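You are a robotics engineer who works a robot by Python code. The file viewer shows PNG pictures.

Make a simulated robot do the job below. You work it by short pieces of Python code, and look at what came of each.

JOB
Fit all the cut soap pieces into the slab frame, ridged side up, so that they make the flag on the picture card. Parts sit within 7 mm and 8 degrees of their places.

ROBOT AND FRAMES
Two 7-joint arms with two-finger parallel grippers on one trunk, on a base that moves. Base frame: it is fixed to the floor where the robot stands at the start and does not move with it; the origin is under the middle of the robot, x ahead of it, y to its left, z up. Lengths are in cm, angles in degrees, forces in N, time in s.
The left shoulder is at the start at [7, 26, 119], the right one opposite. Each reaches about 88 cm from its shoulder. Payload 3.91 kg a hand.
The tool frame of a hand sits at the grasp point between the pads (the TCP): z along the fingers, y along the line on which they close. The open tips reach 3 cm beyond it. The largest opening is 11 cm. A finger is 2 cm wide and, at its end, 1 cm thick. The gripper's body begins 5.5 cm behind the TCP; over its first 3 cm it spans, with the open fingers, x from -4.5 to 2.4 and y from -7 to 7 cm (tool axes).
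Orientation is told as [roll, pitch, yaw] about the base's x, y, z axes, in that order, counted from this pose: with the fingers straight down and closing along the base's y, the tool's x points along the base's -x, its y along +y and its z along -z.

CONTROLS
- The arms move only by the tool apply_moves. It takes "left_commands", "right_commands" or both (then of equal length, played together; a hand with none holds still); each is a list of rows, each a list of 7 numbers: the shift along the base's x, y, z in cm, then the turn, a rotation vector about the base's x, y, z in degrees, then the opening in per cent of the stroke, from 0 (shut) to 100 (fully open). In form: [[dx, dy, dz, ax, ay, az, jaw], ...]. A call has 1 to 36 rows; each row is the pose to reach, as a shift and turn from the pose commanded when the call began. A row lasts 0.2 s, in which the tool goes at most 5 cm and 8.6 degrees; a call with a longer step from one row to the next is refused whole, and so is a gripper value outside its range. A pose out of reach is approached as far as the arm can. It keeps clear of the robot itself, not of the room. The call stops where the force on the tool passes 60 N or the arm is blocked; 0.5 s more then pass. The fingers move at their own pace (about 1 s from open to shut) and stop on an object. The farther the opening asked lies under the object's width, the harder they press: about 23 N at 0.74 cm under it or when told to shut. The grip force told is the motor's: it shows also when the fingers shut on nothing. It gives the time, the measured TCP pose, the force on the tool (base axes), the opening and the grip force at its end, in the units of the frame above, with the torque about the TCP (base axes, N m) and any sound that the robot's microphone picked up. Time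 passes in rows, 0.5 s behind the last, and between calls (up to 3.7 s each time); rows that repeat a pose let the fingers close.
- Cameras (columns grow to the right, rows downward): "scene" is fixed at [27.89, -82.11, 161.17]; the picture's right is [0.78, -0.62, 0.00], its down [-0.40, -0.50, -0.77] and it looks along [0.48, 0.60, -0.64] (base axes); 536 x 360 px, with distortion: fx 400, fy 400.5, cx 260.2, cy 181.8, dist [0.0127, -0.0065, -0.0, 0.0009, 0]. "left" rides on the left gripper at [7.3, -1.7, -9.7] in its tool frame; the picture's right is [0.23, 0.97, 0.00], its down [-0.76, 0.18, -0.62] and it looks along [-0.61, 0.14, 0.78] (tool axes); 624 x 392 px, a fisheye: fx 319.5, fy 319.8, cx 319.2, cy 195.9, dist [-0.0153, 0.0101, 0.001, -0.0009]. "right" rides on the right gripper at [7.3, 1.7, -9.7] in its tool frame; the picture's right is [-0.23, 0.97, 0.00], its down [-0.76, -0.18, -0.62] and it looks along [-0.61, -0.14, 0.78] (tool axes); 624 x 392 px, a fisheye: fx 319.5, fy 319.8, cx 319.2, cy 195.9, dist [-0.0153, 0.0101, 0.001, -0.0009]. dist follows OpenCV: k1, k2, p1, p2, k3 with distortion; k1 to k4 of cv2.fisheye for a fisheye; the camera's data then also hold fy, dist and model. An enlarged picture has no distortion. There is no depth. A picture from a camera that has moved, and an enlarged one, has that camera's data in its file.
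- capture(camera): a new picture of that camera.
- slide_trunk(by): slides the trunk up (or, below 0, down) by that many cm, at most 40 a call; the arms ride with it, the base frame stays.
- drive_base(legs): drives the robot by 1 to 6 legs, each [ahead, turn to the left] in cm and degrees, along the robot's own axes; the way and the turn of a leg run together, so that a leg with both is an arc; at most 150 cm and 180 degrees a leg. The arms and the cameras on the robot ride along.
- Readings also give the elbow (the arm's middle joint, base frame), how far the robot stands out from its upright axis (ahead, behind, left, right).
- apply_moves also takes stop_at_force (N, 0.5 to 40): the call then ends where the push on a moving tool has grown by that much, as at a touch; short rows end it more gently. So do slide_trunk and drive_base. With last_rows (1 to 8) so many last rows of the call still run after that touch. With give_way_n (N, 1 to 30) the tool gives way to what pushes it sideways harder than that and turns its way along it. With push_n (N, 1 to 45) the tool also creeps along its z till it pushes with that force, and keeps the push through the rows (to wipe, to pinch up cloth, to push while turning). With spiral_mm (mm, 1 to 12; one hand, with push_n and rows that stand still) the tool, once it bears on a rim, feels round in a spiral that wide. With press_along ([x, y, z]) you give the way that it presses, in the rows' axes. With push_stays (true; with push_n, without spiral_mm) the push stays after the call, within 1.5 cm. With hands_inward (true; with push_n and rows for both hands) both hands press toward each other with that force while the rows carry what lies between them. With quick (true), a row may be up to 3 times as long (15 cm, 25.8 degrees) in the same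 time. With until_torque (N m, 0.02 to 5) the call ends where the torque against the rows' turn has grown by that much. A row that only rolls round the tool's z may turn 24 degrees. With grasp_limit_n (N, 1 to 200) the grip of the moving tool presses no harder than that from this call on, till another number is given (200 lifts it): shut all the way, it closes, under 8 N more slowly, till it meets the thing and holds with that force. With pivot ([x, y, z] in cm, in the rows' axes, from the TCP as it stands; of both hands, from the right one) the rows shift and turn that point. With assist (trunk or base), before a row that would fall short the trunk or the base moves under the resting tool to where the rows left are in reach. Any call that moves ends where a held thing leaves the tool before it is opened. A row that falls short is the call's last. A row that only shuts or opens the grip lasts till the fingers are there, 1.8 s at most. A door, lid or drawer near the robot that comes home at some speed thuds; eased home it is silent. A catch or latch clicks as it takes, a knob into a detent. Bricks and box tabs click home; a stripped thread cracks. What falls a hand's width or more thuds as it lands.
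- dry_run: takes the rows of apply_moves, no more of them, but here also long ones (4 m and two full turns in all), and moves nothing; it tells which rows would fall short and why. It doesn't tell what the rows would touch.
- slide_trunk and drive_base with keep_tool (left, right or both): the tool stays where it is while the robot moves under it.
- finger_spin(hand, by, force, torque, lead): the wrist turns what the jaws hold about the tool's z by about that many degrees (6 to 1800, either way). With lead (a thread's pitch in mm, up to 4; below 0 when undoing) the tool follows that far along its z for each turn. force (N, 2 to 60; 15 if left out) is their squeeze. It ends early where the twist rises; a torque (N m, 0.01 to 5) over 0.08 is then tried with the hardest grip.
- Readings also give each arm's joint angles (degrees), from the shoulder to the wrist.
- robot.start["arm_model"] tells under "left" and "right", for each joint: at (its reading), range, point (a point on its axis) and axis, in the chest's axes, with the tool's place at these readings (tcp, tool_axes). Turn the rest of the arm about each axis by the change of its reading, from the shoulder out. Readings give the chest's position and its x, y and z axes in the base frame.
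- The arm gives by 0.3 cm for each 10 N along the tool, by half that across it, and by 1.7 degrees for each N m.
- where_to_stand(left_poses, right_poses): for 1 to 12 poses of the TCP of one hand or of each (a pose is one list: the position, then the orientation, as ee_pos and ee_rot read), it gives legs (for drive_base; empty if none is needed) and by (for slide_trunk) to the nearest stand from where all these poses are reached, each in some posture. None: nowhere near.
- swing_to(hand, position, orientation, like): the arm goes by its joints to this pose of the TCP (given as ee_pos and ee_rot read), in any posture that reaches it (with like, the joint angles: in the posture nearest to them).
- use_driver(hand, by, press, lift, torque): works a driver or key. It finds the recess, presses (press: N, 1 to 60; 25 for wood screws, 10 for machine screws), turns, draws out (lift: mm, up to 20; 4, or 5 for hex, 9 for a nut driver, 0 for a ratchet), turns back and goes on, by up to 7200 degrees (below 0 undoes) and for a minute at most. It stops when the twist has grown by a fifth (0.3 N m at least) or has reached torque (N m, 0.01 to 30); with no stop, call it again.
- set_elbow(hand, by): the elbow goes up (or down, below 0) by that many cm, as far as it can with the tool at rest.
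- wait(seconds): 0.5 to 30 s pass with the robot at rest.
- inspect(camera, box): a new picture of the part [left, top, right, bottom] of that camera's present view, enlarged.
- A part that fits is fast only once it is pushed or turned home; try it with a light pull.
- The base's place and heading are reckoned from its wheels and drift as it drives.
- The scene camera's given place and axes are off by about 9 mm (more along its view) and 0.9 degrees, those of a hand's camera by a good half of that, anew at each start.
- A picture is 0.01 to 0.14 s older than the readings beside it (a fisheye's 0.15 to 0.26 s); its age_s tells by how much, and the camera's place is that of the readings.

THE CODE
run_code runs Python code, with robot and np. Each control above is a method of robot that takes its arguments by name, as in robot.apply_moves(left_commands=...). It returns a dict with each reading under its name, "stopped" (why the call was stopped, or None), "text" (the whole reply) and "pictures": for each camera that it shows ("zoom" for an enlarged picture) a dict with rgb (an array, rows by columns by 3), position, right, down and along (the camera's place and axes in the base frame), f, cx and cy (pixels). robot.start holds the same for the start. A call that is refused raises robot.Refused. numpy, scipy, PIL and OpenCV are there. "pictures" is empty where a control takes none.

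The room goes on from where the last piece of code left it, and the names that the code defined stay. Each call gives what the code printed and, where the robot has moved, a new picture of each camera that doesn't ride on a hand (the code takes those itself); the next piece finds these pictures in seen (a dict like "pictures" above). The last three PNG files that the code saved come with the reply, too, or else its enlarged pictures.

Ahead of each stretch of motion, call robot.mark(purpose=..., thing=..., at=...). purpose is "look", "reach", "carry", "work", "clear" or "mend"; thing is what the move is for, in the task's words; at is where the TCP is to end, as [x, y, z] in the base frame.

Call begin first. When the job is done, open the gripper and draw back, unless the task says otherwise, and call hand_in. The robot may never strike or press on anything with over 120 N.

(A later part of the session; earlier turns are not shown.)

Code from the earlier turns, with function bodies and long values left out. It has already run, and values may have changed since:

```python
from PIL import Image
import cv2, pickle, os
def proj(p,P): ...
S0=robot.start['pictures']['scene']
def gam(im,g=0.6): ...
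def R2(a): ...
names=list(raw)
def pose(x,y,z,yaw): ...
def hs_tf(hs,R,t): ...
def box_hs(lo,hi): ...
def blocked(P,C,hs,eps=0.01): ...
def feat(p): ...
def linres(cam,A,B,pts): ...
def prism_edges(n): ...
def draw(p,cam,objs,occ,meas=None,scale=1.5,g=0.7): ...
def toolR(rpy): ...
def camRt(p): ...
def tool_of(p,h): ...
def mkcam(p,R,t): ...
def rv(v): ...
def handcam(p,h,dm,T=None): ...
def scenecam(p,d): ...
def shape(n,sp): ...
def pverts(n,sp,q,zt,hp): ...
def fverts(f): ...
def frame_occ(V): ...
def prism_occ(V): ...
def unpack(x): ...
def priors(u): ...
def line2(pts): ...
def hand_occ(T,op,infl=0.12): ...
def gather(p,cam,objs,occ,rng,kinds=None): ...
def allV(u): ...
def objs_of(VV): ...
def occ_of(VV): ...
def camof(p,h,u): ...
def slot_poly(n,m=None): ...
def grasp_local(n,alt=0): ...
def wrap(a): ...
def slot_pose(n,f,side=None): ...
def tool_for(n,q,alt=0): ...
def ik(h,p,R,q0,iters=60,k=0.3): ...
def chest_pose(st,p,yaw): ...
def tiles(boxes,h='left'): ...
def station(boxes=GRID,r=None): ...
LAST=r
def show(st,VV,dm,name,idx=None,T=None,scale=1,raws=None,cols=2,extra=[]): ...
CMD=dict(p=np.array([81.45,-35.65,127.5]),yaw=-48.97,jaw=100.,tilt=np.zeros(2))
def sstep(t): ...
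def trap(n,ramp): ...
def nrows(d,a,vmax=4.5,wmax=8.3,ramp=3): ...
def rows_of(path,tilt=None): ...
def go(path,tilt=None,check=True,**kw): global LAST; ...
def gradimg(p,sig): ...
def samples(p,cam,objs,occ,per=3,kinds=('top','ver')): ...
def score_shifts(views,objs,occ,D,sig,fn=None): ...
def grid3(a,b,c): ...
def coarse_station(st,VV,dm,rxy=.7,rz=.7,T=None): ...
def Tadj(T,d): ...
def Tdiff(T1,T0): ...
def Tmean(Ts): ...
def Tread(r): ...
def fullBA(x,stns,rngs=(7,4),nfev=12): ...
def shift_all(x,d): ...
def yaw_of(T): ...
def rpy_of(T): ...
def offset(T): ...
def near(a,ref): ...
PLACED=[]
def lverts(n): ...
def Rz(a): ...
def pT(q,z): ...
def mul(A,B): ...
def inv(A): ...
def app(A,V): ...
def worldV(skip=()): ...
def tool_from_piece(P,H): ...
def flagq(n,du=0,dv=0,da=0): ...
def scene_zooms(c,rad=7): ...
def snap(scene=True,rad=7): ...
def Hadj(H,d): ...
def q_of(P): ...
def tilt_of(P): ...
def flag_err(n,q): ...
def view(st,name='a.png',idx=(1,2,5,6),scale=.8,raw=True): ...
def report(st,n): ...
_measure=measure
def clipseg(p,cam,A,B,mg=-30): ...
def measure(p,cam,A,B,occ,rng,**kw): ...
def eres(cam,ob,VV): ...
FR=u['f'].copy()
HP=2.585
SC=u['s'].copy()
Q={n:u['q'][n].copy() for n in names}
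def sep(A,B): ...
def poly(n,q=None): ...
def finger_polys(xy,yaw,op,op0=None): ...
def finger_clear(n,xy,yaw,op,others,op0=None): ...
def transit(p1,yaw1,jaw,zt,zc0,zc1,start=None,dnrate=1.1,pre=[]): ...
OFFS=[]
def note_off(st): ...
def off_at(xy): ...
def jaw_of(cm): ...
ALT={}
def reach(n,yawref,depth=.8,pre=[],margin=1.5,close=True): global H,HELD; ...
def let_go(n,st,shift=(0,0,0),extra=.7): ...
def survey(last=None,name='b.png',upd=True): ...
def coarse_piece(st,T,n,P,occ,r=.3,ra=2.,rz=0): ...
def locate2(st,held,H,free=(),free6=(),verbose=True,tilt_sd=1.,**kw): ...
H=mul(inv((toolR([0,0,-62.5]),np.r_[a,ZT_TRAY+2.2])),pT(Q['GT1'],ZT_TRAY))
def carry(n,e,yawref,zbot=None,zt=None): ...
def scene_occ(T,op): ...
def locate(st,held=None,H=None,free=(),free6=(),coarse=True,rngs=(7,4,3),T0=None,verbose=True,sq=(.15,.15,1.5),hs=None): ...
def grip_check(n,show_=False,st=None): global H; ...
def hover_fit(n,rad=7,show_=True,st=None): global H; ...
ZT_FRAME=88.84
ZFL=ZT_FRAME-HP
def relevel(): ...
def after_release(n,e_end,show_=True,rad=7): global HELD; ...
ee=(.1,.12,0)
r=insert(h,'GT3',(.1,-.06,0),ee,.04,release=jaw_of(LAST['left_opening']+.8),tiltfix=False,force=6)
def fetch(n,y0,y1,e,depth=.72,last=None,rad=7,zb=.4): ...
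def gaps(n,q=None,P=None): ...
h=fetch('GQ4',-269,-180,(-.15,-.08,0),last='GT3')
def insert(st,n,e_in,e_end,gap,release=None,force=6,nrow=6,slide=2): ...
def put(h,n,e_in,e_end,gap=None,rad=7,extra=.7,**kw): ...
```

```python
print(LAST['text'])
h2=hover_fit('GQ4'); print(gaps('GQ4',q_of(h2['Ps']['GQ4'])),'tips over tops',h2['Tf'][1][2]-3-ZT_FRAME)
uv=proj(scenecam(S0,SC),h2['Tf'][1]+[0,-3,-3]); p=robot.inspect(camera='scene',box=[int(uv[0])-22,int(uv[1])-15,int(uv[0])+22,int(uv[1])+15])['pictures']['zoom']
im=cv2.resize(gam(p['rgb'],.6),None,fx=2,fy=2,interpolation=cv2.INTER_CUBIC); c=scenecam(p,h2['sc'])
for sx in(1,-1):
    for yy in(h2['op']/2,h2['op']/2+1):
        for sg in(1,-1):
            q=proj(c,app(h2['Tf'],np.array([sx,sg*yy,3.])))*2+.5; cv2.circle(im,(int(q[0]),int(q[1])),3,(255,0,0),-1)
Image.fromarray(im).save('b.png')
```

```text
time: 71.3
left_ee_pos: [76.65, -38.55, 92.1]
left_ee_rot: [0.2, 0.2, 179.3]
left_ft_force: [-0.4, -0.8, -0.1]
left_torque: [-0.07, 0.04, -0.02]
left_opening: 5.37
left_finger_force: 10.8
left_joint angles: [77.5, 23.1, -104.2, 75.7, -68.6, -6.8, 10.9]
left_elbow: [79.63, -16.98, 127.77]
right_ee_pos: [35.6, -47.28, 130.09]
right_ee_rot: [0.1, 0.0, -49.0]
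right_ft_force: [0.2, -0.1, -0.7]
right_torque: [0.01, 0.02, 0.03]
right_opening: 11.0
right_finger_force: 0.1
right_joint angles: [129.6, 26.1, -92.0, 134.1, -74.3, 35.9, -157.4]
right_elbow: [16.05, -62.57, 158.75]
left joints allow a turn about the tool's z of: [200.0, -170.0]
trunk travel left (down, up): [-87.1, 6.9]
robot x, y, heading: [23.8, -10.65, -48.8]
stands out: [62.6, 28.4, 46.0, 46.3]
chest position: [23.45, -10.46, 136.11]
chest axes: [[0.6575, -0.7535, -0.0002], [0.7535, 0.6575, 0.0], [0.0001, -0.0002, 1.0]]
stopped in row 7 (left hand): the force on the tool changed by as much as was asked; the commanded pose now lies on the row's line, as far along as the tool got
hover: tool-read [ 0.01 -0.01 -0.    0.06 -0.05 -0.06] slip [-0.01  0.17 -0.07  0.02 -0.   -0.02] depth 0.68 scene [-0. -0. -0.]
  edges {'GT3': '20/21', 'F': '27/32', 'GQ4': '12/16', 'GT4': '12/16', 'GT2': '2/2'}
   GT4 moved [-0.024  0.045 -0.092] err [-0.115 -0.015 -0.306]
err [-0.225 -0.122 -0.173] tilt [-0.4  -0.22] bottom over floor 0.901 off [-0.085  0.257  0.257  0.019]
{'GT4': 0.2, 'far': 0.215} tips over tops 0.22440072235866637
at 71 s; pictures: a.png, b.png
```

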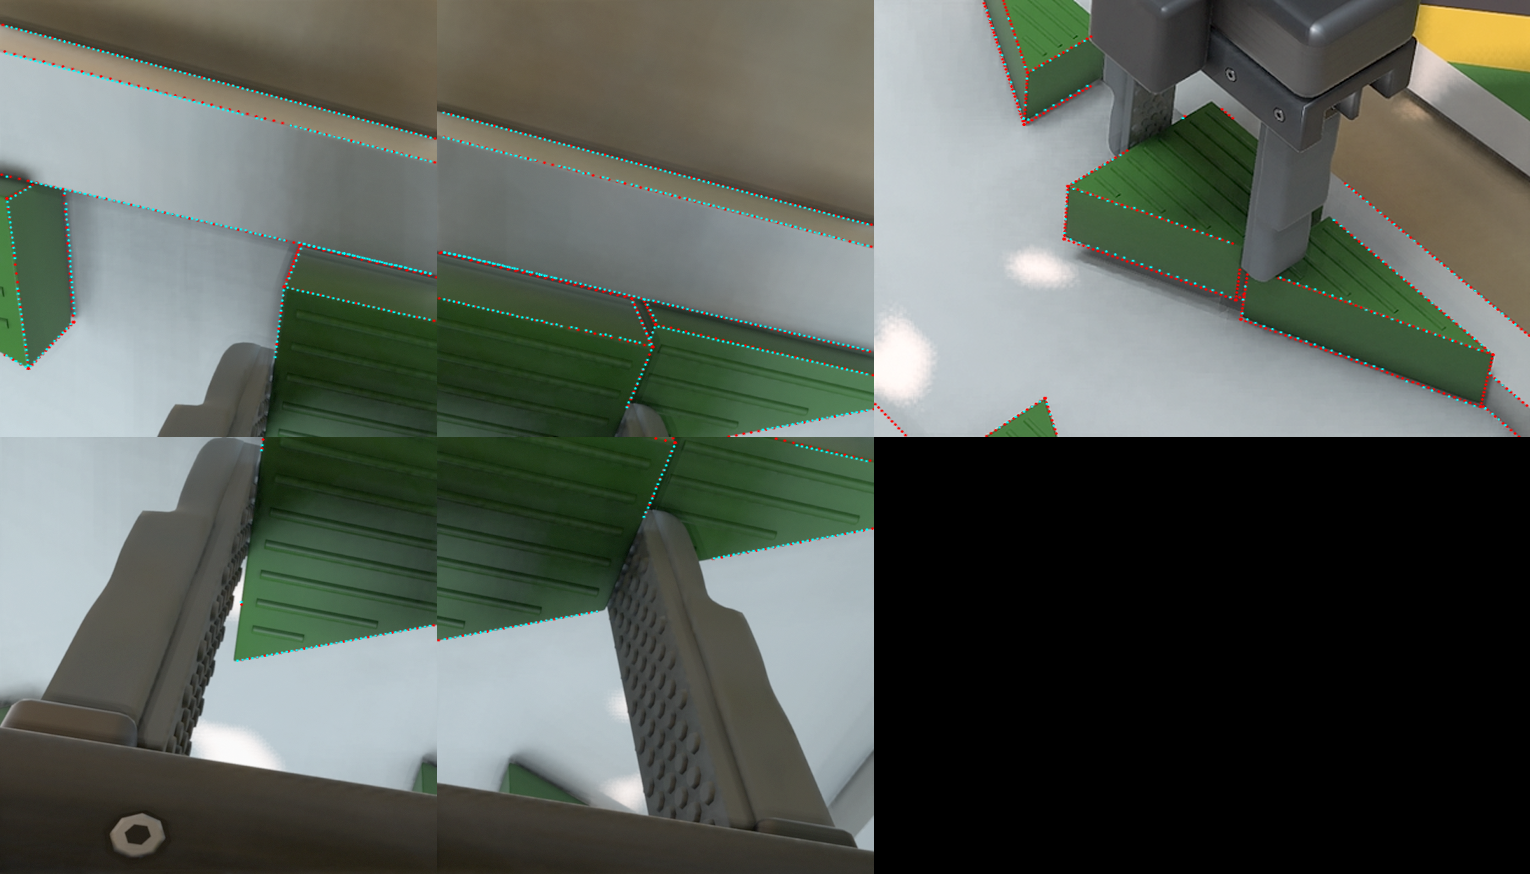

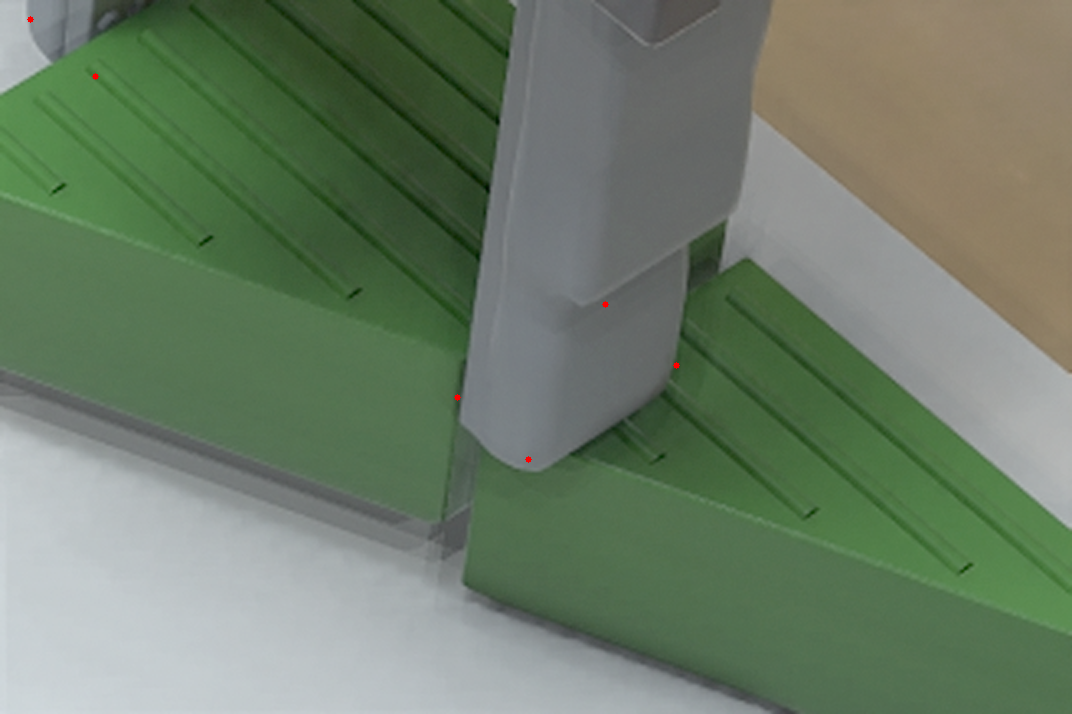

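```python
c=scenecam(p,h2['sc'])
for z in(3.0,3.15,3.25,3.35): print(z,proj(c,app(h2['Tf'],np.array([-1,h2['op']/2,z])))*2+.5)
TIP=3.25
def hand_occ(T,op,infl=0.12):
    o=[]
    for sg in(1,-1):
        for (x,y0,y1,z0,z1) in((1.0,0,1.05,0.3,TIP),(1.05,0,1.7,-4,0.9),(1.5,-.3,2.2,-5.6,-2.6)):
            ys=sorted([sg*(op/2+y0-infl),sg*(op/2+y1+infl)])
            o.append(box_hs([-x-infl,ys[0],z0-infl],[x+infl,ys[1],z1+infl]))
    o.append(box_hs([-4.6,-7.2,-20],[2.6,7.2,-5.3]))
    return [hs_tf(b,*T) for b in o]
OFFS.pop(); CMD['p']=np.array([76.58,-38.47,91.97]); CMD['yaw']=-180.85
def nudge(st,n,e_end,dz=0,release=None,force=6):
    H=st['H']; T=st['Tf']; P=mul(T,H); q2=q_of(P); q=flagq(n,*e_end); da=wrap(q[2]-q2[2])
    d=np.r_[q[:2],P[1][2]]+Rz(da)@(T[1]-P[1])-T[1]; path=[]
    if dz>0: path.append(np.r_[CMD['p']+[0,0,dz],CMD['yaw'],0])
    for s in(.55,1): path.append(np.r_[CMD['p']+d*s+[0,0,dz],CMD['yaw']+da*s,0])
    if release is not None: path+=[path[-1].copy(),np.r_[path[-1][:4],release]]
    print('nudge',d.round(2),round(da,2)); return go(path,stop_at_force=force)
ee=(.1,.09,0); r=nudge(h2,'GQ4',ee,dz=.2,release=jaw_of(5.37+.7))
if r['stopped'] is None: e=after_release('GQ4',ee); print(gaps('GQ4'))
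```

```text
3.0 [457.85379708 397.23224415]
3.15 [456.49271719 407.30164726]
3.25 [455.58692001 414.00282402]
3.35 [454.68239124 420.69461691]
nudge [ 0.21 -0.33  0.  ] 0.17
t 73.0 stopped None pos [76.86, -38.9, 92.25] rot [-0.2, 0.2, 179.3] read-cmd [ 0.07 -0.1   0.08] -0.02 F [0.5, 0.2, -0.7] open 6.1 grip 0.1 q [77.6, 22.6, -104.3, 74.2, -68.7, -6.1, 10.2] chest z 136.12
   >> left joints allow a turn about the tool's z of: [200.0, -170.0]
released GQ4 6dof err [0.167 0.091 0.465] top 0.019 tilt [-0.65 -0.73] off [ 0.28 -0.02 -0.04 -0.05]
   GT4 err [ 0.042 -0.004 -0.083] moved [ 0.01  -0.157  0.223] edges 13/17
   GQ4 err [ 0.137  0.064 -0.106] moved [-0.027  0.03  -0.572] edges 14/15
{'GT4': 0.002, 'far': 0.032}
at 73 s; pictures: scene, a.png
```

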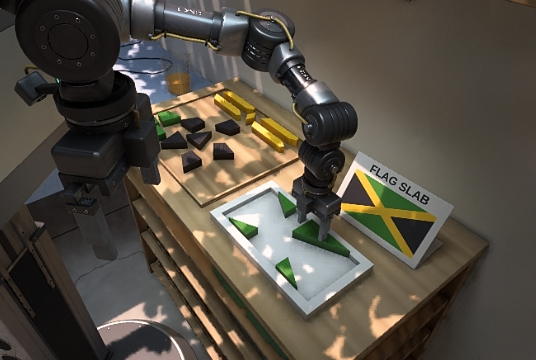

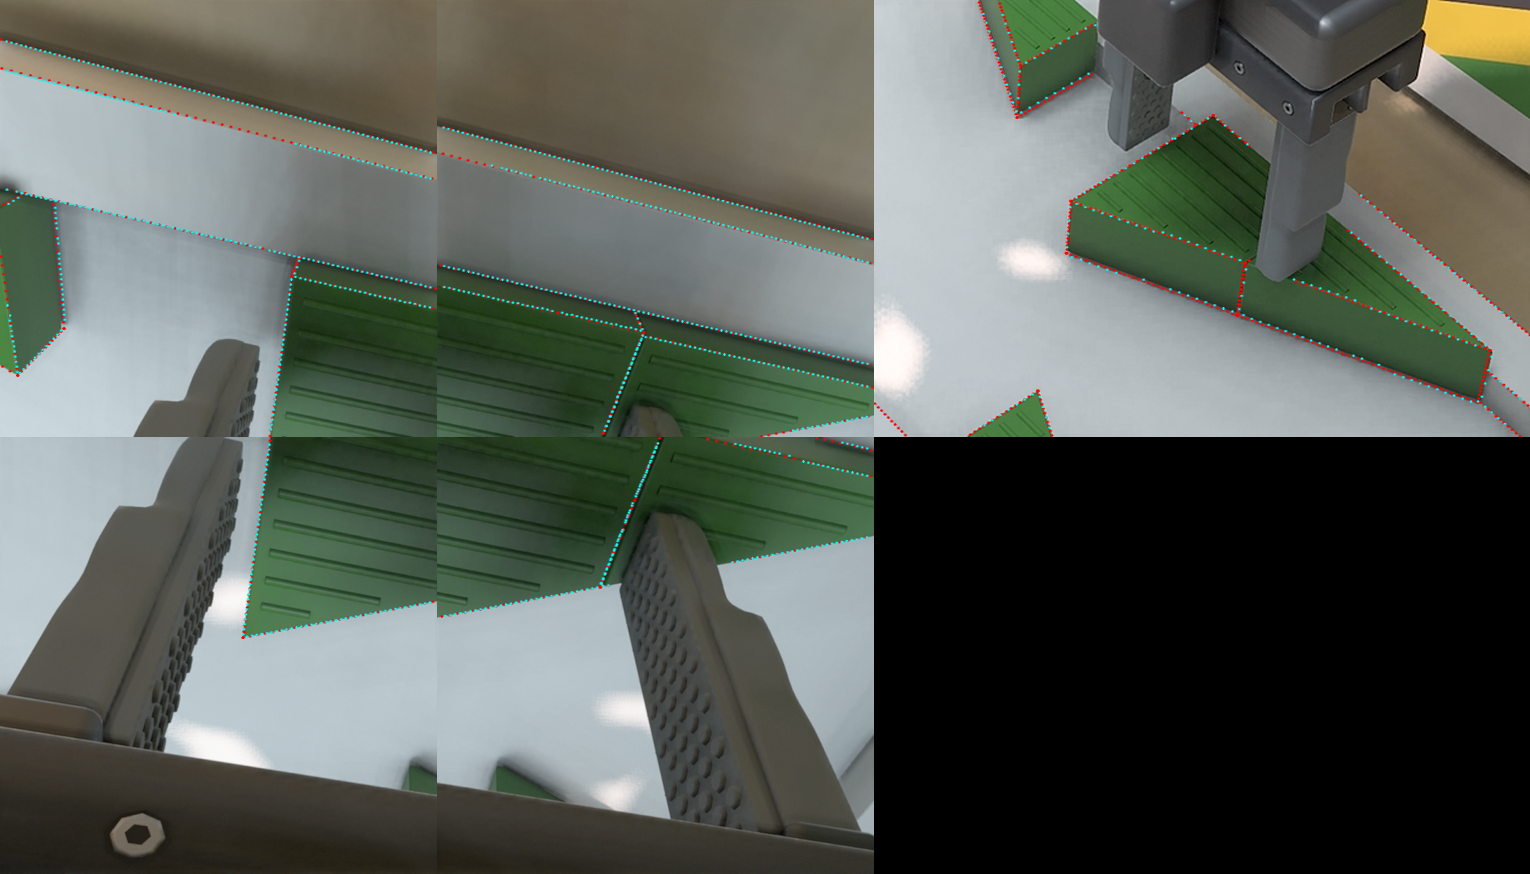

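```python
def fetch(n,y0,y1,e,depth=.78,last=None,rad=7,zb=.3):
    r=reach(n,y0,depth=depth-(TIP-3)); g=grip_check(n); sv=survey(last)
    w=grasp_local(n,ALT.get(n,0))[2]; assert w-.25<r['left_opening']<w+.1, r['left_opening']
    print('true depth %.2f'%(TIP-H[1][2])); assert TIP-H[1][2]>.5
    e=e() if callable(e) else e
    r=carry(n,e,y1,zbot=ZT_FRAME+zb); assert abs(r['left_opening']-w)<.3
    h=hover_fit(n,rad=rad); print('hover gaps',gaps(n,q_of(h['Ps'][n]))); return h
def put(h,n,e_in,e_end,gap=None,rad=7,extra=.7,**kw):
    gap=(TIP-h['H'][1][2])+.22 if gap is None else gap
    print('entry gaps',gaps(n,flagq(n,*e_in)),'end gaps',gaps(n,flagq(n,*e_end)),'drop',round(gap,2))
    r=insert(h,n,e_in,e_end,gap,release=jaw_of(LAST['left_opening']+extra),**kw)
    if r['stopped'] is None:
        e=after_release(n,e_end,rad=rad); print('gaps',gaps(n)); return e
def centre_u(n,v=-.08):
    us=np.arange(-.4,.4,.005); best=max(us,key=lambda a:min(sep(poly(n,flagq(n,a,v)),poly(m)) for m in PLACED if m!=n)); return (float(best),v,0)
h=fetch('GQ3',-181,-180,lambda:centre_u('GQ3'),last='GQ4'); print(centre_u('GQ3'))
```

```text
pick GQ3 [67.   23.39] -180.6 width 5.4 finger clearance (np.float64(-0.16), 'GQ2')
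Traceback (most recent call last):
  File "code44", line 17, in <module>
    h=fetch('GQ3',-181,-180,lambda:centre_u('GQ3'),last='GQ4'); print(centre_u('GQ3'))
  File "code44", line 3, in fetch
    r=reach(n,y0,depth=depth-(TIP-3)); g=grip_check(n); sv=survey(last)
  File "code29", line 38, in reach
    assert cl[0]>.35
           ^^^^^^^^^
AssertionError
at 73 s; pictures: none, as the robot has not moved
```

```python
rest=[m for m in names if m not in PLACED]
for n in rest:
    for alt in((0,1) if n=='YD' else (0,)):
        a,ya=tool_for(n,Q[n],alt); w=grasp_local(n,alt)[2]
        print(n,alt,round(ya),sorted([(round(float(min(sep(F,poly(m)) for F in finger_polys(a,ya,w+1.5))),2),m) for m in rest if m!=n])[:3])
```

```text
Y1 0 -91 [(0.84, 'Y2'), (8.26, 'KQ1'), (8.61, 'YD')]
Y2 0 -91 [(0.84, 'Y1'), (8.02, 'KQ1'), (8.77, 'YD')]
YD 0 43 [(0.4, 'Y2'), (0.45, 'Y3'), (1.88, 'Y4')]
YD 1 -10 [(0.26, 'Y4'), (1.23, 'Y1'), (1.25, 'Y3')]
Y3 0 -91 [(0.81, 'Y4'), (7.65, 'KQ1'), (9.47, 'YD')]
Y4 0 -91 [(0.81, 'Y3'), (7.65, 'KQ1'), (9.47, 'YD')]
GQ1 0 -10 [(2.02, 'KQ2'), (2.66, 'GQ2'), (3.43, 'GQ3')]
GQ2 0 -97 [(-0.52, 'GQ1'), (2.91, 'GQ3'), (4.78, 'KQ2')]
GQ3 0 -1 [(-0.16, 'GQ2'), (1.38, 'KT2'), (3.75, 'GQ1')]
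KQ1 0 -5 [(4.09, 'Y2'), (4.78, 'Y4'), (4.84, 'KQ2')]
KQ2 0 96 [(2.44, 'KT2'), (3.89, 'KT1'), (4.74, 'GQ1')]
KQ3 0 145 [(4.12, 'KT1'), (4.66, 'KQ4'), (5.3, 'KQ1')]
KQ4 0 -179 [(3.65, 'KT2'), (4.59, 'KT1'), (5.41, 'KQ3')]
KT1 0 93 [(0.07, 'KT2'), (1.5, 'KQ1'), (3.57, 'KQ4')]
KT2 0 -97 [(-0.47, 'KT1'), (2.98, 'GQ3'), (3.11, 'KQ2')]
at 73 s; pictures: none, as the robot has not moved
```

```python
h=fetch('GQ1',-190,-180,(-.1,-.12,0),last='GQ4')
```

```text
pick GQ1 [74.68 29.52] -190.2 width 5.4 finger clearance (np.float64(2.02), 'KQ2')
rows 24
t 79.1 stopped None pos [74.88, 29.5, 90.51] rot [0.0, -0.1, 170.0] read-cmd [ 0.2   0.09 -0.05] 0.18 F [-0.4, -1.0, 1.2] open 5.39 grip 9.9 q [67.8, 112.4, -134.7, 104.4, -24.7, -4.9, -66.0] chest z 135.91
   >> left joints allow a turn about the tool's z of: [110.0, -260.0]
grip: piece moved [-0.03 -0.1   0.38] depth 0.65 edges 12/12 off [ 0.22 -0.01 -0.18  0.13] rpy [-6.0000e-02 -1.8000e-01  1.6995e+02]
survey: scene shift [-0.003  0.007  0.   ] F edges 32 33
  last GQ4 top vs level 0.023 sd 0.076 tilt [-0.39 -0.28]
   GT4 err [ 0.108  0.014 -0.104] moved [ 0.018 -0.066 -0.021] edges 12/12
   GQ4 err [0.127 0.05  0.15 ] moved [-0.014  0.01   0.257] edges 21/21
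true depth 0.90
carry GQ1 rows 25 to [ 66.41 -33.28  93.97] -180.5
t 84.4 stopped None pos [66.7, -33.17, 93.94] rot [0.1, -0.1, 179.4] read-cmd [ 0.29  0.11 -0.03] 0.07 F [-0.5, 0.7, -0.4] open 5.39 grip 10.6 q [80.3, 24.8, -108.2, 104.5, -70.3, -14.0, 36.8] chest z 135.93
   >> left joints allow a turn about the tool's z of: [220.0, -140.0]
hover: tool-read [ 0.05  0.05 -0.01  0.   -0.08  0.04] slip [-0.02 -0.17  0.08  0.01 -0.01  0.02] depth 0.63 scene [-0.01 -0.    0.  ]
  edges {'GT1': '18/20', 'F': '34/34', 'GQ1': '16/19', 'GT2': '24/25', 'GQ4': '11/11', 'GT4': '3/3', 'GT3': '1/1'}
err [-0.038 -0.337 -0.243] tilt [-0.15  0.09] bottom over floor 2.854 off [ 0.261  0.036  0.096 -0.033]
hover gaps {'GT1': 0.18, 'near': 0.427}
at 84 s; pictures: scene, b.png, a.png
```

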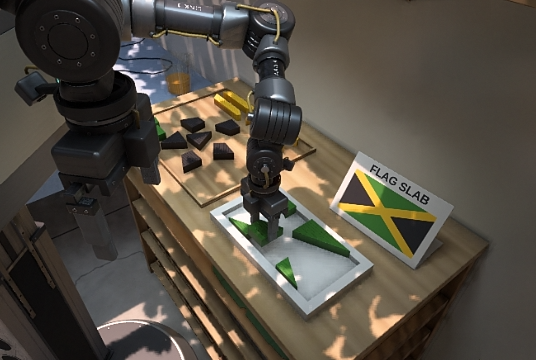

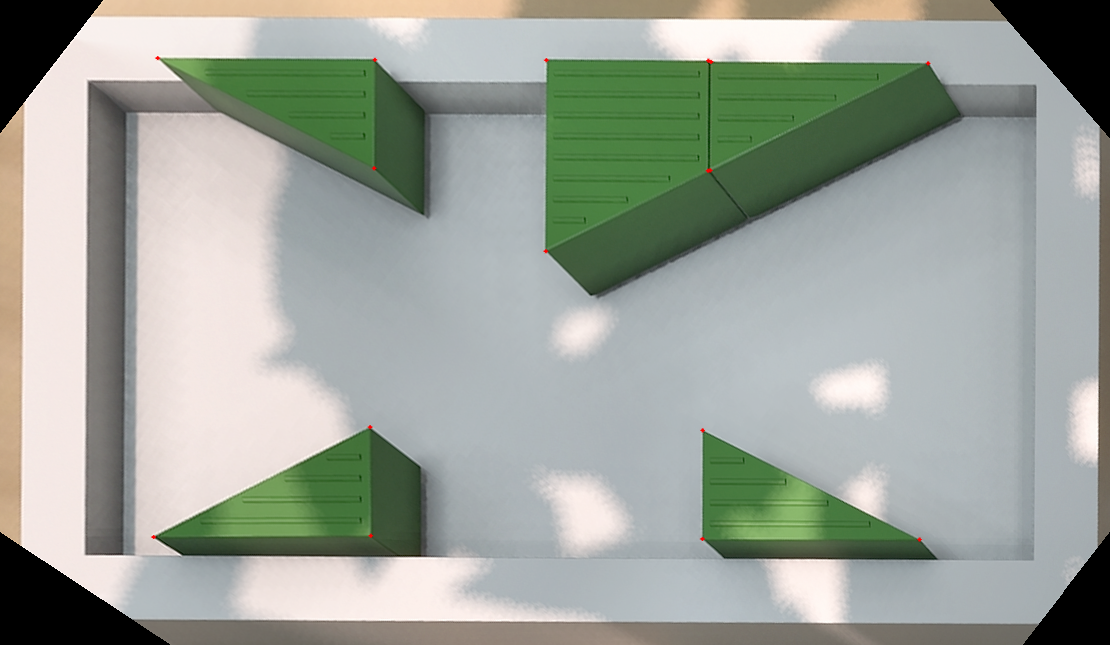

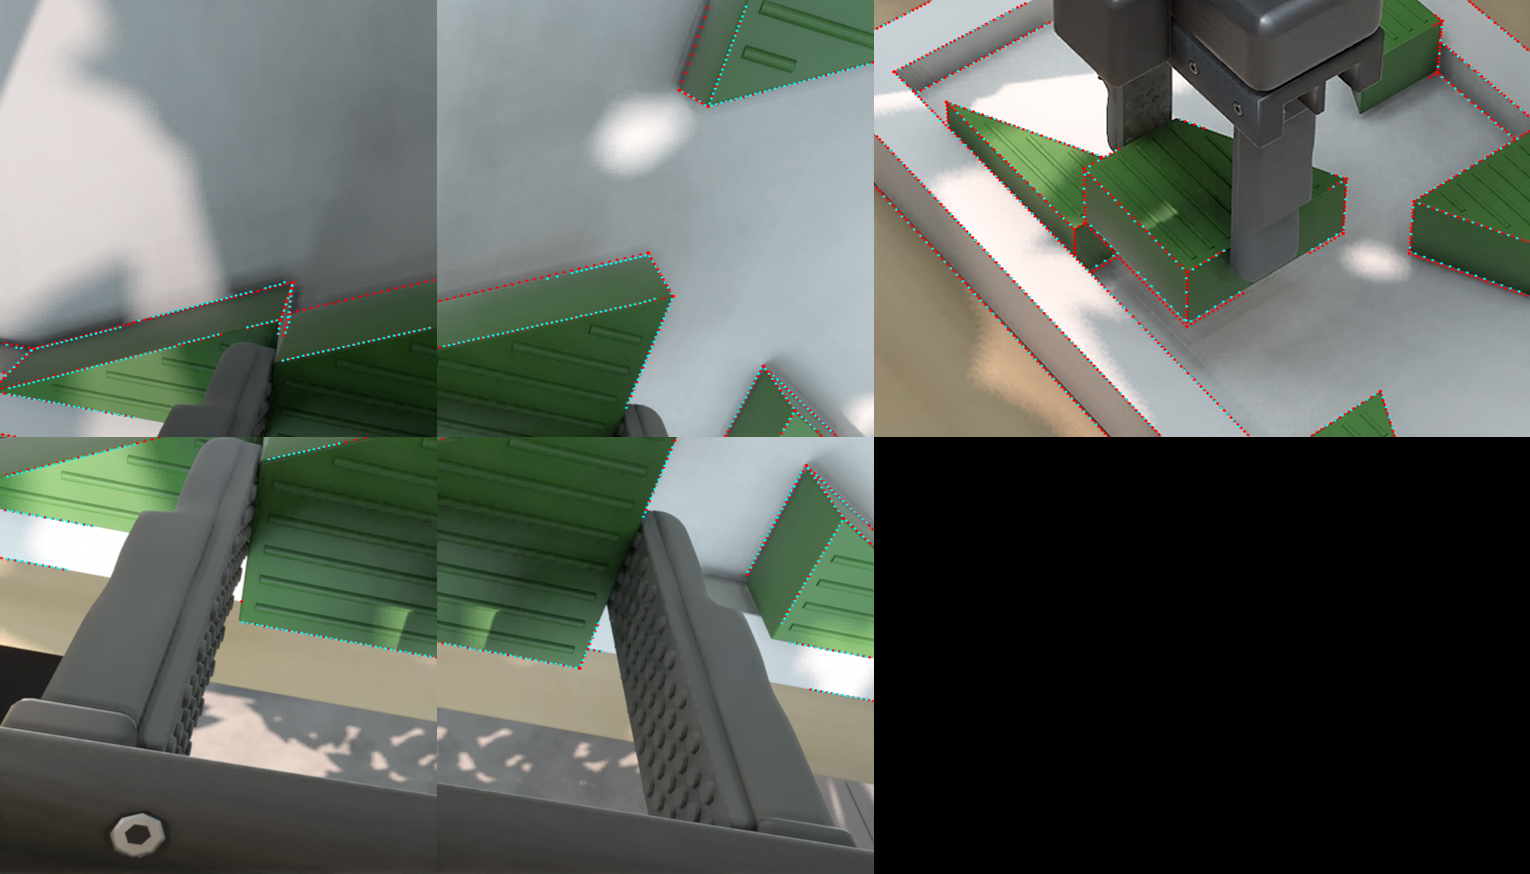

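```python
def rebase(d,k):
    CMD['p']=CMD['p']+d
    for o in OFFS[-k:]: o[2:5]-=d
rebase(np.array([.17,0,-.07]),3)
def gather(p,cam,objs,occ,rng,kinds=None):
    out=[];rawp=[]; h,w=p['rgb'].shape[:2]; segs=[]
    for n,(V,E) in objs.items():
        dep=(V-cam['position'])@cam['along']
        if dep.max()<1: continue
        if dep.min()>1:
            uv=proj(cam,V)
            if uv[:,0].max()<0 or uv[:,1].max()<0 or uv[:,0].min()>w or uv[:,1].min()>h: continue
        k=len(V)//2 if n!='F' else 4
        for i,j in E:
            kind='top' if (i//k)%2==0 and (j//k)%2==0 else 'bot' if (i//k)%2==1 and (j//k)%2==1 else 'ver'
            s=clipseg(p,cam,V[i],V[j])
            if s is None: continue
            P=s[0]+np.linspace(.08,.92,8)[:,None]*(s[1]-s[0]); segs.append([n,i,j,kind,s,P])
    if not segs: return out,rawp
    P=np.vstack([s[5] for s in segs]); vis=np.ones(len(P),bool)
    for hs in occ:
        if vis.any(): vis[vis]&=~blocked(P[vis],cam['position'],hs)
    vis=vis.reshape(-1,8); UV=proj(cam,P).reshape(-1,8,2); keep=[k for k in range(len(segs)) if vis[k].any()]
    for k in keep:
        n,i,j,kind,s,_=segs[k]; a,b=UV[k,0],UV[k,-1]; L=np.linalg.norm(b-a)
        if L<8: continue
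        t=(b-a)/L; nr=np.array([-t[1],t[0]]); sv=(UV[k][vis[k]]-a)@t; dmin=99
        for m in keep:
            if m==k or segs[m][0]==n: continue
            d=UV[m,-1]-UV[m,0]
            if abs(d@nr)>.08*np.linalg.norm(d): continue
            q=UV[m][vis[m]]-a; so=q@t; ov=min(so.max(),sv.max())-max(so.min(),sv.min())
            if ov<.3*(sv.max()-sv.min()): continue
            dmin=min(dmin,np.abs(q@nr).mean())
        if dmin<4: continue
        pts=_measure(p,cam,s[0],s[1],occ,max(2,min(rng,dmin/2)))
        if pts is None: continue
        q,rms,m=line2(pts)
        if rms>0.9: continue
        sig=np.sqrt(0.25**2+(rms+.15)**2*4/m+1.0/m)*{'top':1,'ver':1.5,'bot':2.5}[kind]*(2 if dmin<10 else 1)
        out.append((n,i,j,q,1/sig,kind)); rawp.append(pts)
    return out,rawp
e=put(h,'GQ1',(-.08,-.15,0),(.16,.1,0))
```

```text
entry gaps {'GT1': 0.231, 'near': 0.25} end gaps {'GT1': -0.01, 'near': -0.0} drop 1.1
insert: shift [-0.44  0.2  -1.75] yaw 0.24 rows 11
t 87.4 stopped None pos [66.18, -33.02, 92.33] rot [0.0, -0.1, 179.9] read-cmd [0.04 0.06 0.19] 0.32 F [-0.5, -0.1, 0.0] open 6.06 grip 0.1 q [78.4, 24.0, -109.9, 102.6, -67.9, -15.5, 36.2] chest z 135.99
   >> left joints allow a turn about the tool's z of: [220.0, -140.0]
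released GQ1 6dof err [0.122 0.041 0.268] top -0.002 tilt [0.09 0.06] off [ 0.12  0.02 -0.01  0.24]
   GQ1 err [0.124 0.041 0.292] moved [-0.     0.002  0.024] edges 14/16
gaps {'GT1': 0.047, 'near': 0.044}
at 87 s; pictures: scene, a.png
```

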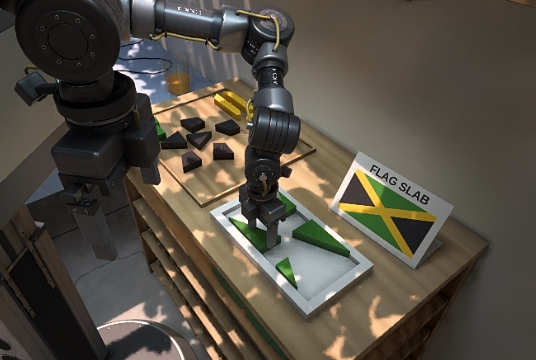

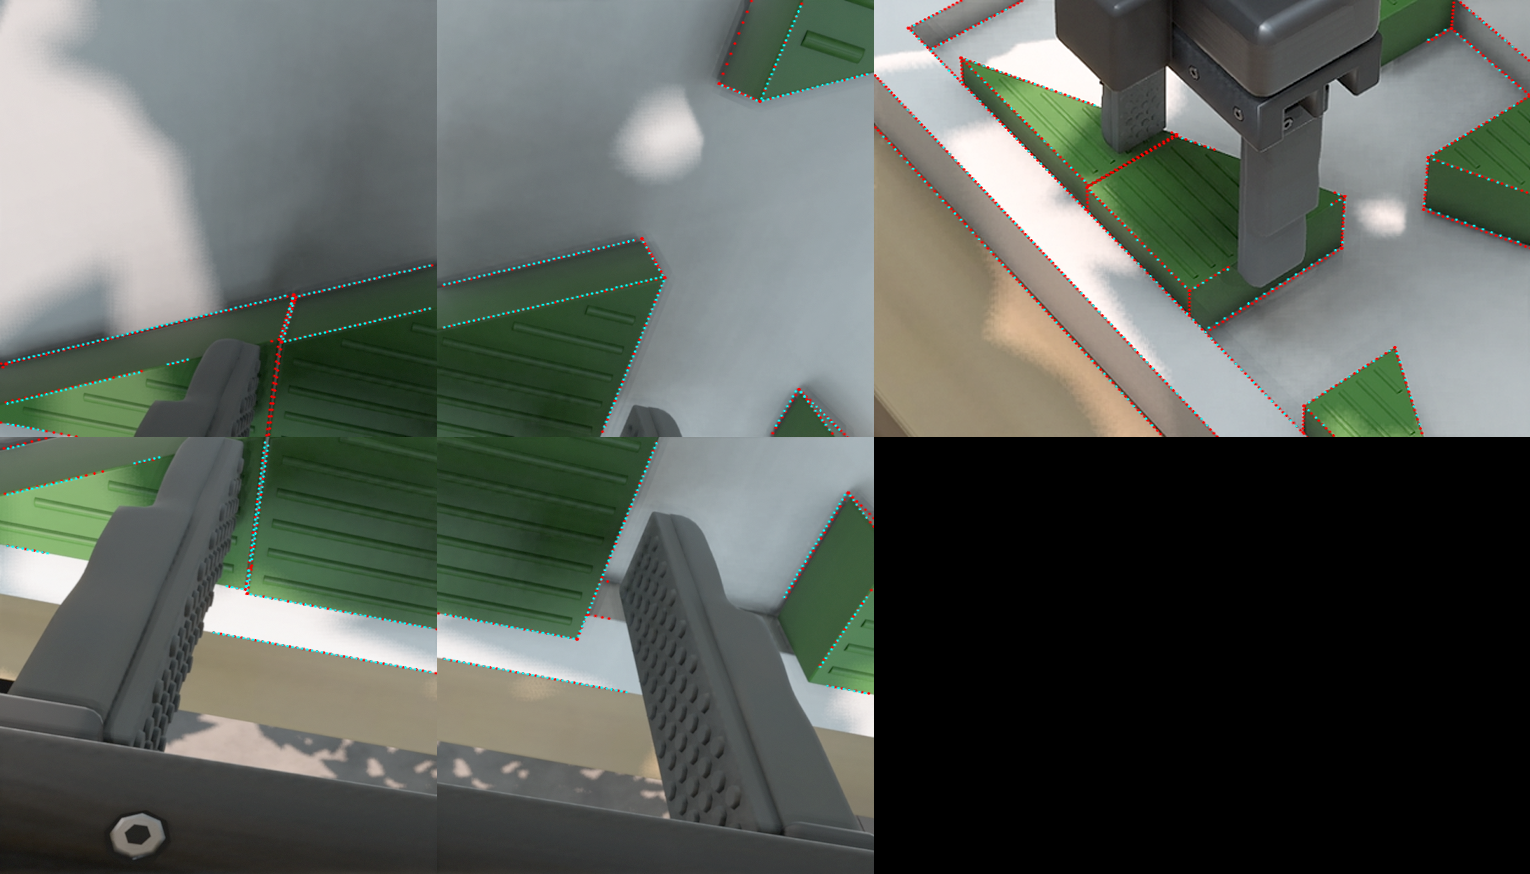

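```python
h=fetch('GQ2',-97,-180,lambda:centre_u('GQ2',-.15),last='GQ1',zb=.25); print(centre_u('GQ2',-.15),gaps('GQ2',flagq('GQ2',*centre_u('GQ2',-.15))))
```

```text
pick GQ2 [68.22 30.17] -97.4 width 5.4 finger clearance (np.float64(2.91), 'GQ3')
rows 23
t 93.3 stopped None pos [68.14, 30.27, 90.75] rot [-0.1, -0.2, -97.4] read-cmd [-0.03  0.1   0.14] 0.07 F [-1.4, 0.0, 0.1] open 5.39 grip 10.4 q [68.7, 118.1, -142.7, 111.5, -18.4, -10.4, 21.7] chest z 135.94
   >> left joints allow a turn about the tool's z of: [200.0, -160.0]
grip: piece moved [-0.17  0.01 -0.14] depth 0.36 edges 11/13 off [-0.13  0.08  0.08 -0.06] rpy [-1.000e-02 -9.000e-02 -9.753e+01]
survey: scene shift [-0.004  0.006  0.001] F edges 32 33
  last GQ1 top vs level 0.001 sd 0.085 tilt [-0.07  0.03]
   GT4 err [ 0.141  0.019 -0.189] moved [ 0.005 -0.045 -0.068] edges 9/9
   GQ1 err [0.115 0.033 0.412] moved [ 0.008 -0.009  0.12 ] edges 16/17
true depth 0.61
carry GQ2 rows 26 to [ 66.21 -38.62  94.24] -180.3
t 99.6 stopped None pos [66.28, -38.63, 94.23] rot [0.1, -0.1, 179.7] read-cmd [ 0.07 -0.01 -0.01] 0.17 F [-0.4, -0.4, -1.7] open 5.39 grip 10.8 q [85.4, 16.6, -114.7, 95.0, -64.2, -6.6, 36.5] chest z 135.66
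   >> left joints allow a turn about the tool's z of: [220.0, -140.0]
hover: tool-read [-0.03 -0.03  0.02  0.03  0.02  0.05] slip [ 0.14 -0.15 -0.1  -0.    0.01  0.03] depth 0.33 scene [-0.01  0.03  0.  ]
  edges {'GT1': '17/17', 'GQ1': '15/15', 'F': '33/34', 'GQ4': '5/5', 'GQ2': '19/20', 'GT2': '15/17', 'GT4': '3/3'}
   GT4 moved [-0.007  0.03   0.032] err [ 0.112  0.011 -0.157]
err [-0.122 -0.163  0.15 ] tilt [-0.02  0.14] bottom over floor 2.806 off [0.087 0.051 0.079 0.186]
hover gaps {'GT2': 0.11, 'GQ1': 0.085, 'near': 0.256}
(-0.10499999999999976, -0.15, 0) {'GT2': 0.094, 'GQ1': 0.096, 'near': 0.25}
at 100 s; pictures: scene, b.png, a.png
```

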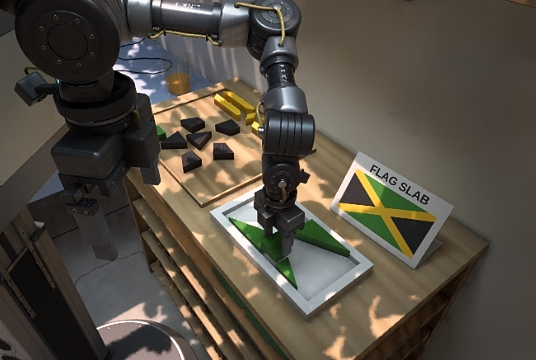

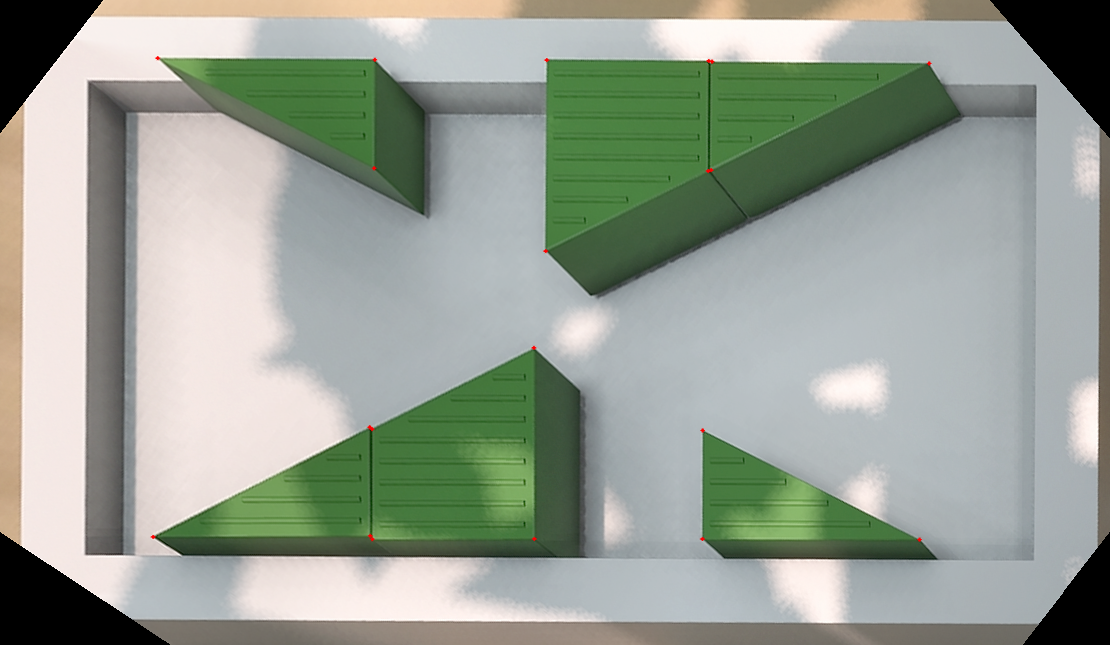

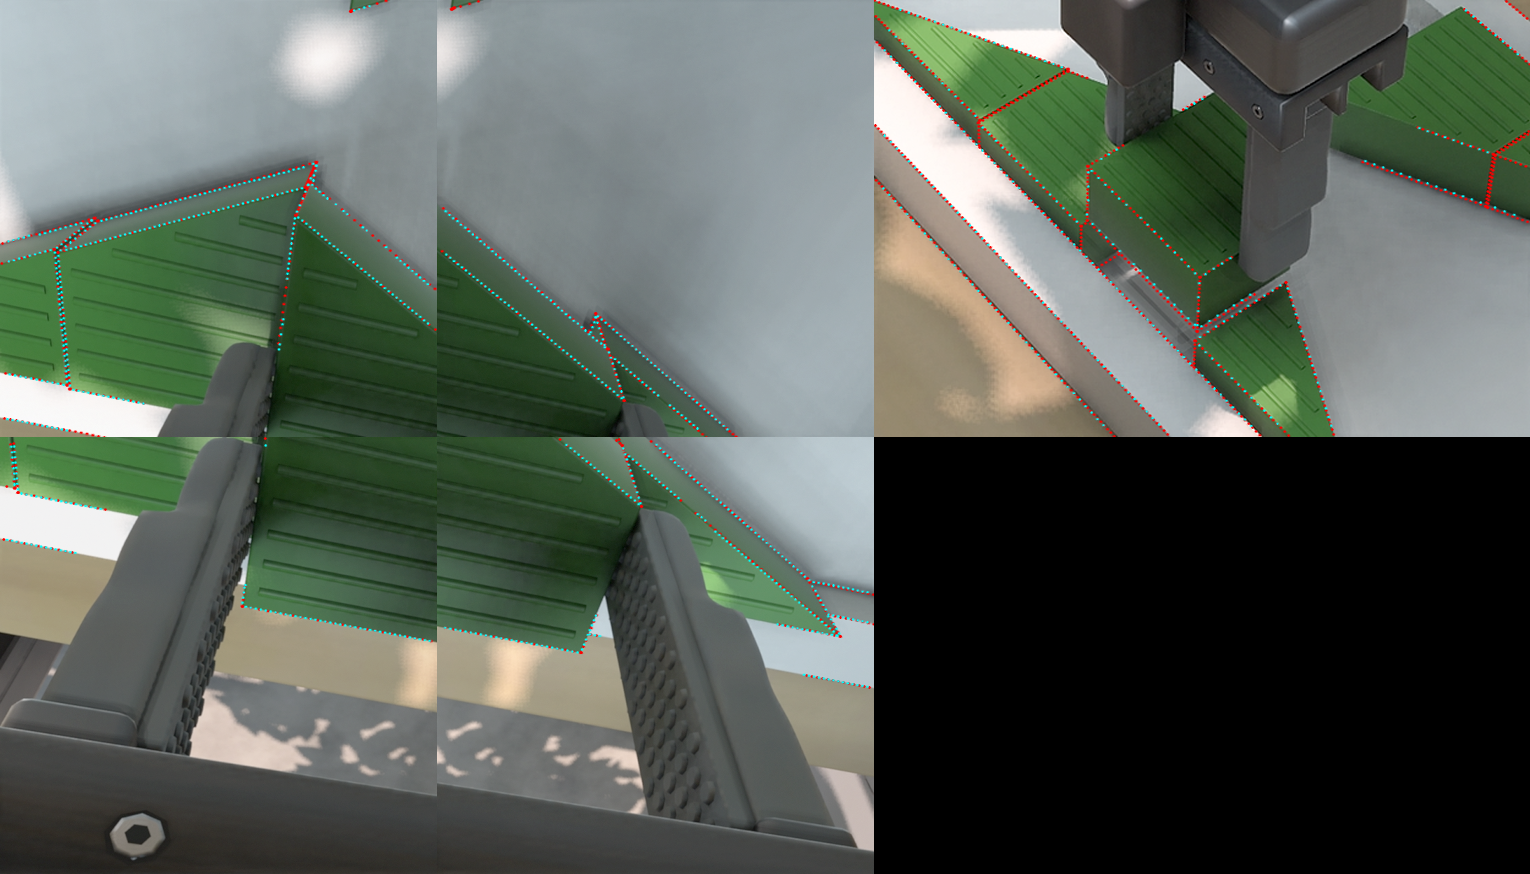

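```python
e=put(h,'GQ2',(-.105,-.16,.15),(-.105,.1,.1),force=4)
```

```text
entry gaps {'GT2': 0.093, 'GQ1': 0.102, 'near': 0.254} end gaps {'GT2': 0.096, 'GQ1': 0.099, 'near': -0.004} drop 0.8
insert: shift [-0.26 -0.02 -2.01] yaw -0.05 rows 10
t 102.4 stopped None pos [65.83, -38.65, 92.2] rot [0.1, 0.0, 179.7] read-cmd [-0.12 -0.01 -0.03] 0.22 F [-0.4, -0.2, 0.6] open 6.08 grip 0.0 q [83.0, 15.6, -115.4, 92.5, -62.9, -8.0, 35.1] chest z 135.66
   >> left joints allow a turn about the tool's z of: [220.0, -140.0]
released GQ2 6dof err [0.013 0.071 0.065] top -0.016 tilt [0.01 0.39] off [ 0.01 -0.06 -0.03  0.15]
   GT4 err [ 0.101 -0.027 -0.122] moved [-0.038  0.011  0.035] edges 3/4
   GT2 err [-0.001 -0.004  0.078] moved [-0.005 -0.106 -0.011] edges 11/13
   GQ2 err [0.024 0.071 0.044] moved [ 0.    -0.011 -0.021] edges 10/10
gaps {'GT2': 0.072, 'GQ1': 0.227, 'near': 0.028}
at 102 s; pictures: scene, a.png
```

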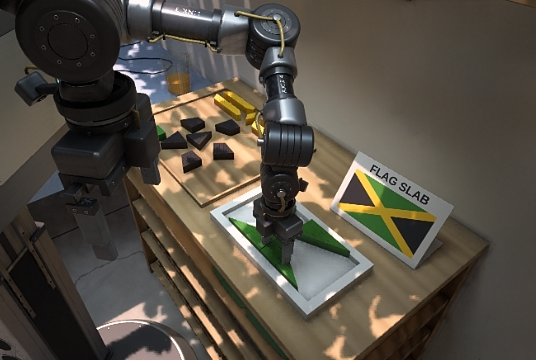

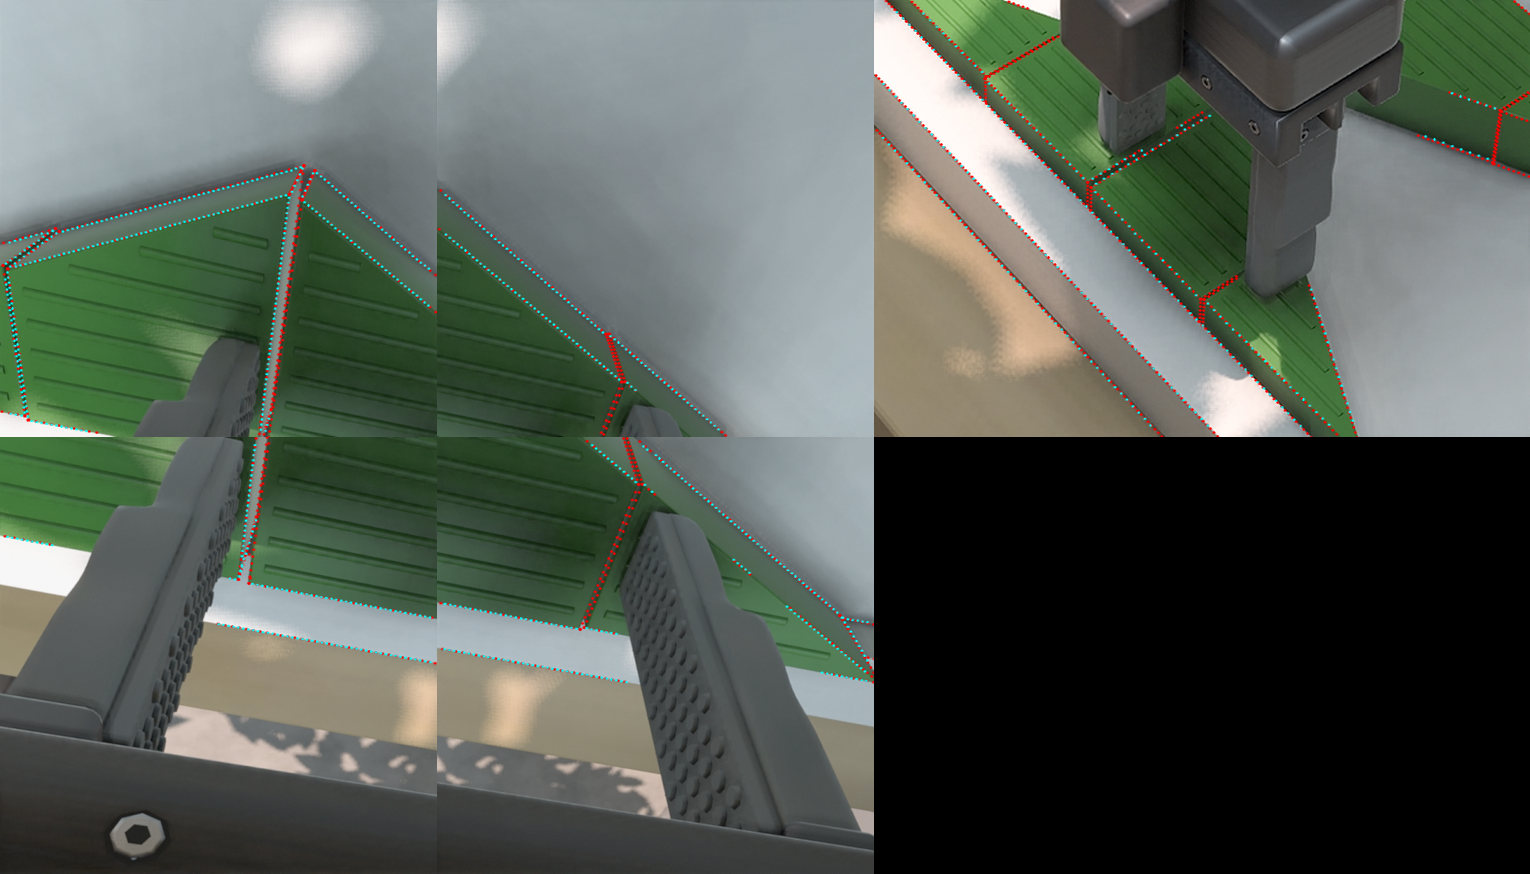

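```python
h=fetch('GQ3',-181,-180,lambda:centre_u('GQ3',-.15),last='GQ2',zb=.25); print(centre_u('GQ3',-.15),gaps('GQ3',flagq('GQ3',*centre_u('GQ3',-.15))))
```

```text
pick GQ3 [67.   23.39] -180.6 width 5.4 finger clearance (np.float64(1.38), 'KT2')
rows 23
t 108.4 stopped None pos [67.19, 23.5, 90.51] rot [0.0, -0.2, 179.7] read-cmd [0.12 0.16 0.02] 0.33 F [0.0, 0.6, -0.3] open 5.39 grip 11.5 q [75.1, 116.2, -143.0, 121.3, -25.5, -22.0, -53.9] chest z 135.87
   >> left joints allow a turn about the tool's z of: [120.0, -230.0]
grip: piece moved [-0.08 -0.07 -0.  ] depth 0.56 edges 11/12 off [-0.02 -0.01 -0.01  0.24] rpy [-3.0000e-02 -3.6000e-01  1.7961e+02]
survey: scene shift [-0.005  0.007  0.001] F edges 32 33
  last GQ2 top vs level 0.014 sd 0.086 tilt [-0.24 -0.38]
   GT4 err [ 0.141  0.017 -0.187] moved [ 0.044 -0.041 -0.065] edges 9/9
   GT2 err [ 0.055 -0.012  0.138] moved [ 0.007 -0.056  0.06 ] edges 8/8
   GQ2 err [ 0.02   0.052 -0.005] moved [ 0.018  0.004 -0.049] edges 12/12
true depth 0.81
carry GQ3 rows 24 to [ 77.   -33.24  94.04] -180.1
t 113.7 stopped None pos [76.87, -33.15, 94.18] rot [0.0, 0.1, 179.8] read-cmd [-0.13  0.09  0.14] 0.04 F [0.8, -0.8, -0.9] open 5.39 grip 10.9 q [79.7, 32.0, -104.6, 90.2, -69.9, -9.0, 16.4] chest z 135.89
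   >> left joints allow a turn about the tool's z of: [200.0, -160.0]
hover: tool-read [-0.03  0.   -0.05  0.2  -0.14  0.02] slip [ 0.25 -0.63  0.07 -0.02  0.01  0.06] depth 0.50 scene [0.   0.01 0.  ]
  edges {'GT3': '13/14', 'F': '35/37', 'GQ3': '15/20', 'GT4': '10/10', 'GQ4': '14/14', 'GT1': '2/2', 'GQ1': '11/11', 'GQ2': '7/7'}
   GT4 moved [-0.006  0.055  0.149] err [ 0.087  0.011 -0.037]
   GQ2 moved [-0.011 -0.027  0.048] err [0.047 0.063 0.043]
err [-0.001 -0.157 -0.341] tilt [0.13 0.15] bottom over floor 2.872 off [ 0.072 -0.001  0.174 -0.085]
hover gaps {'GT3': 0.085, 'GQ4': 0.221, 'far': 0.24}
(-0.07999999999999974, -0.15, 0) {'GT3': 0.161, 'GQ4': 0.157, 'far': 0.25}
at 114 s; pictures: scene, b.png, a.png
```

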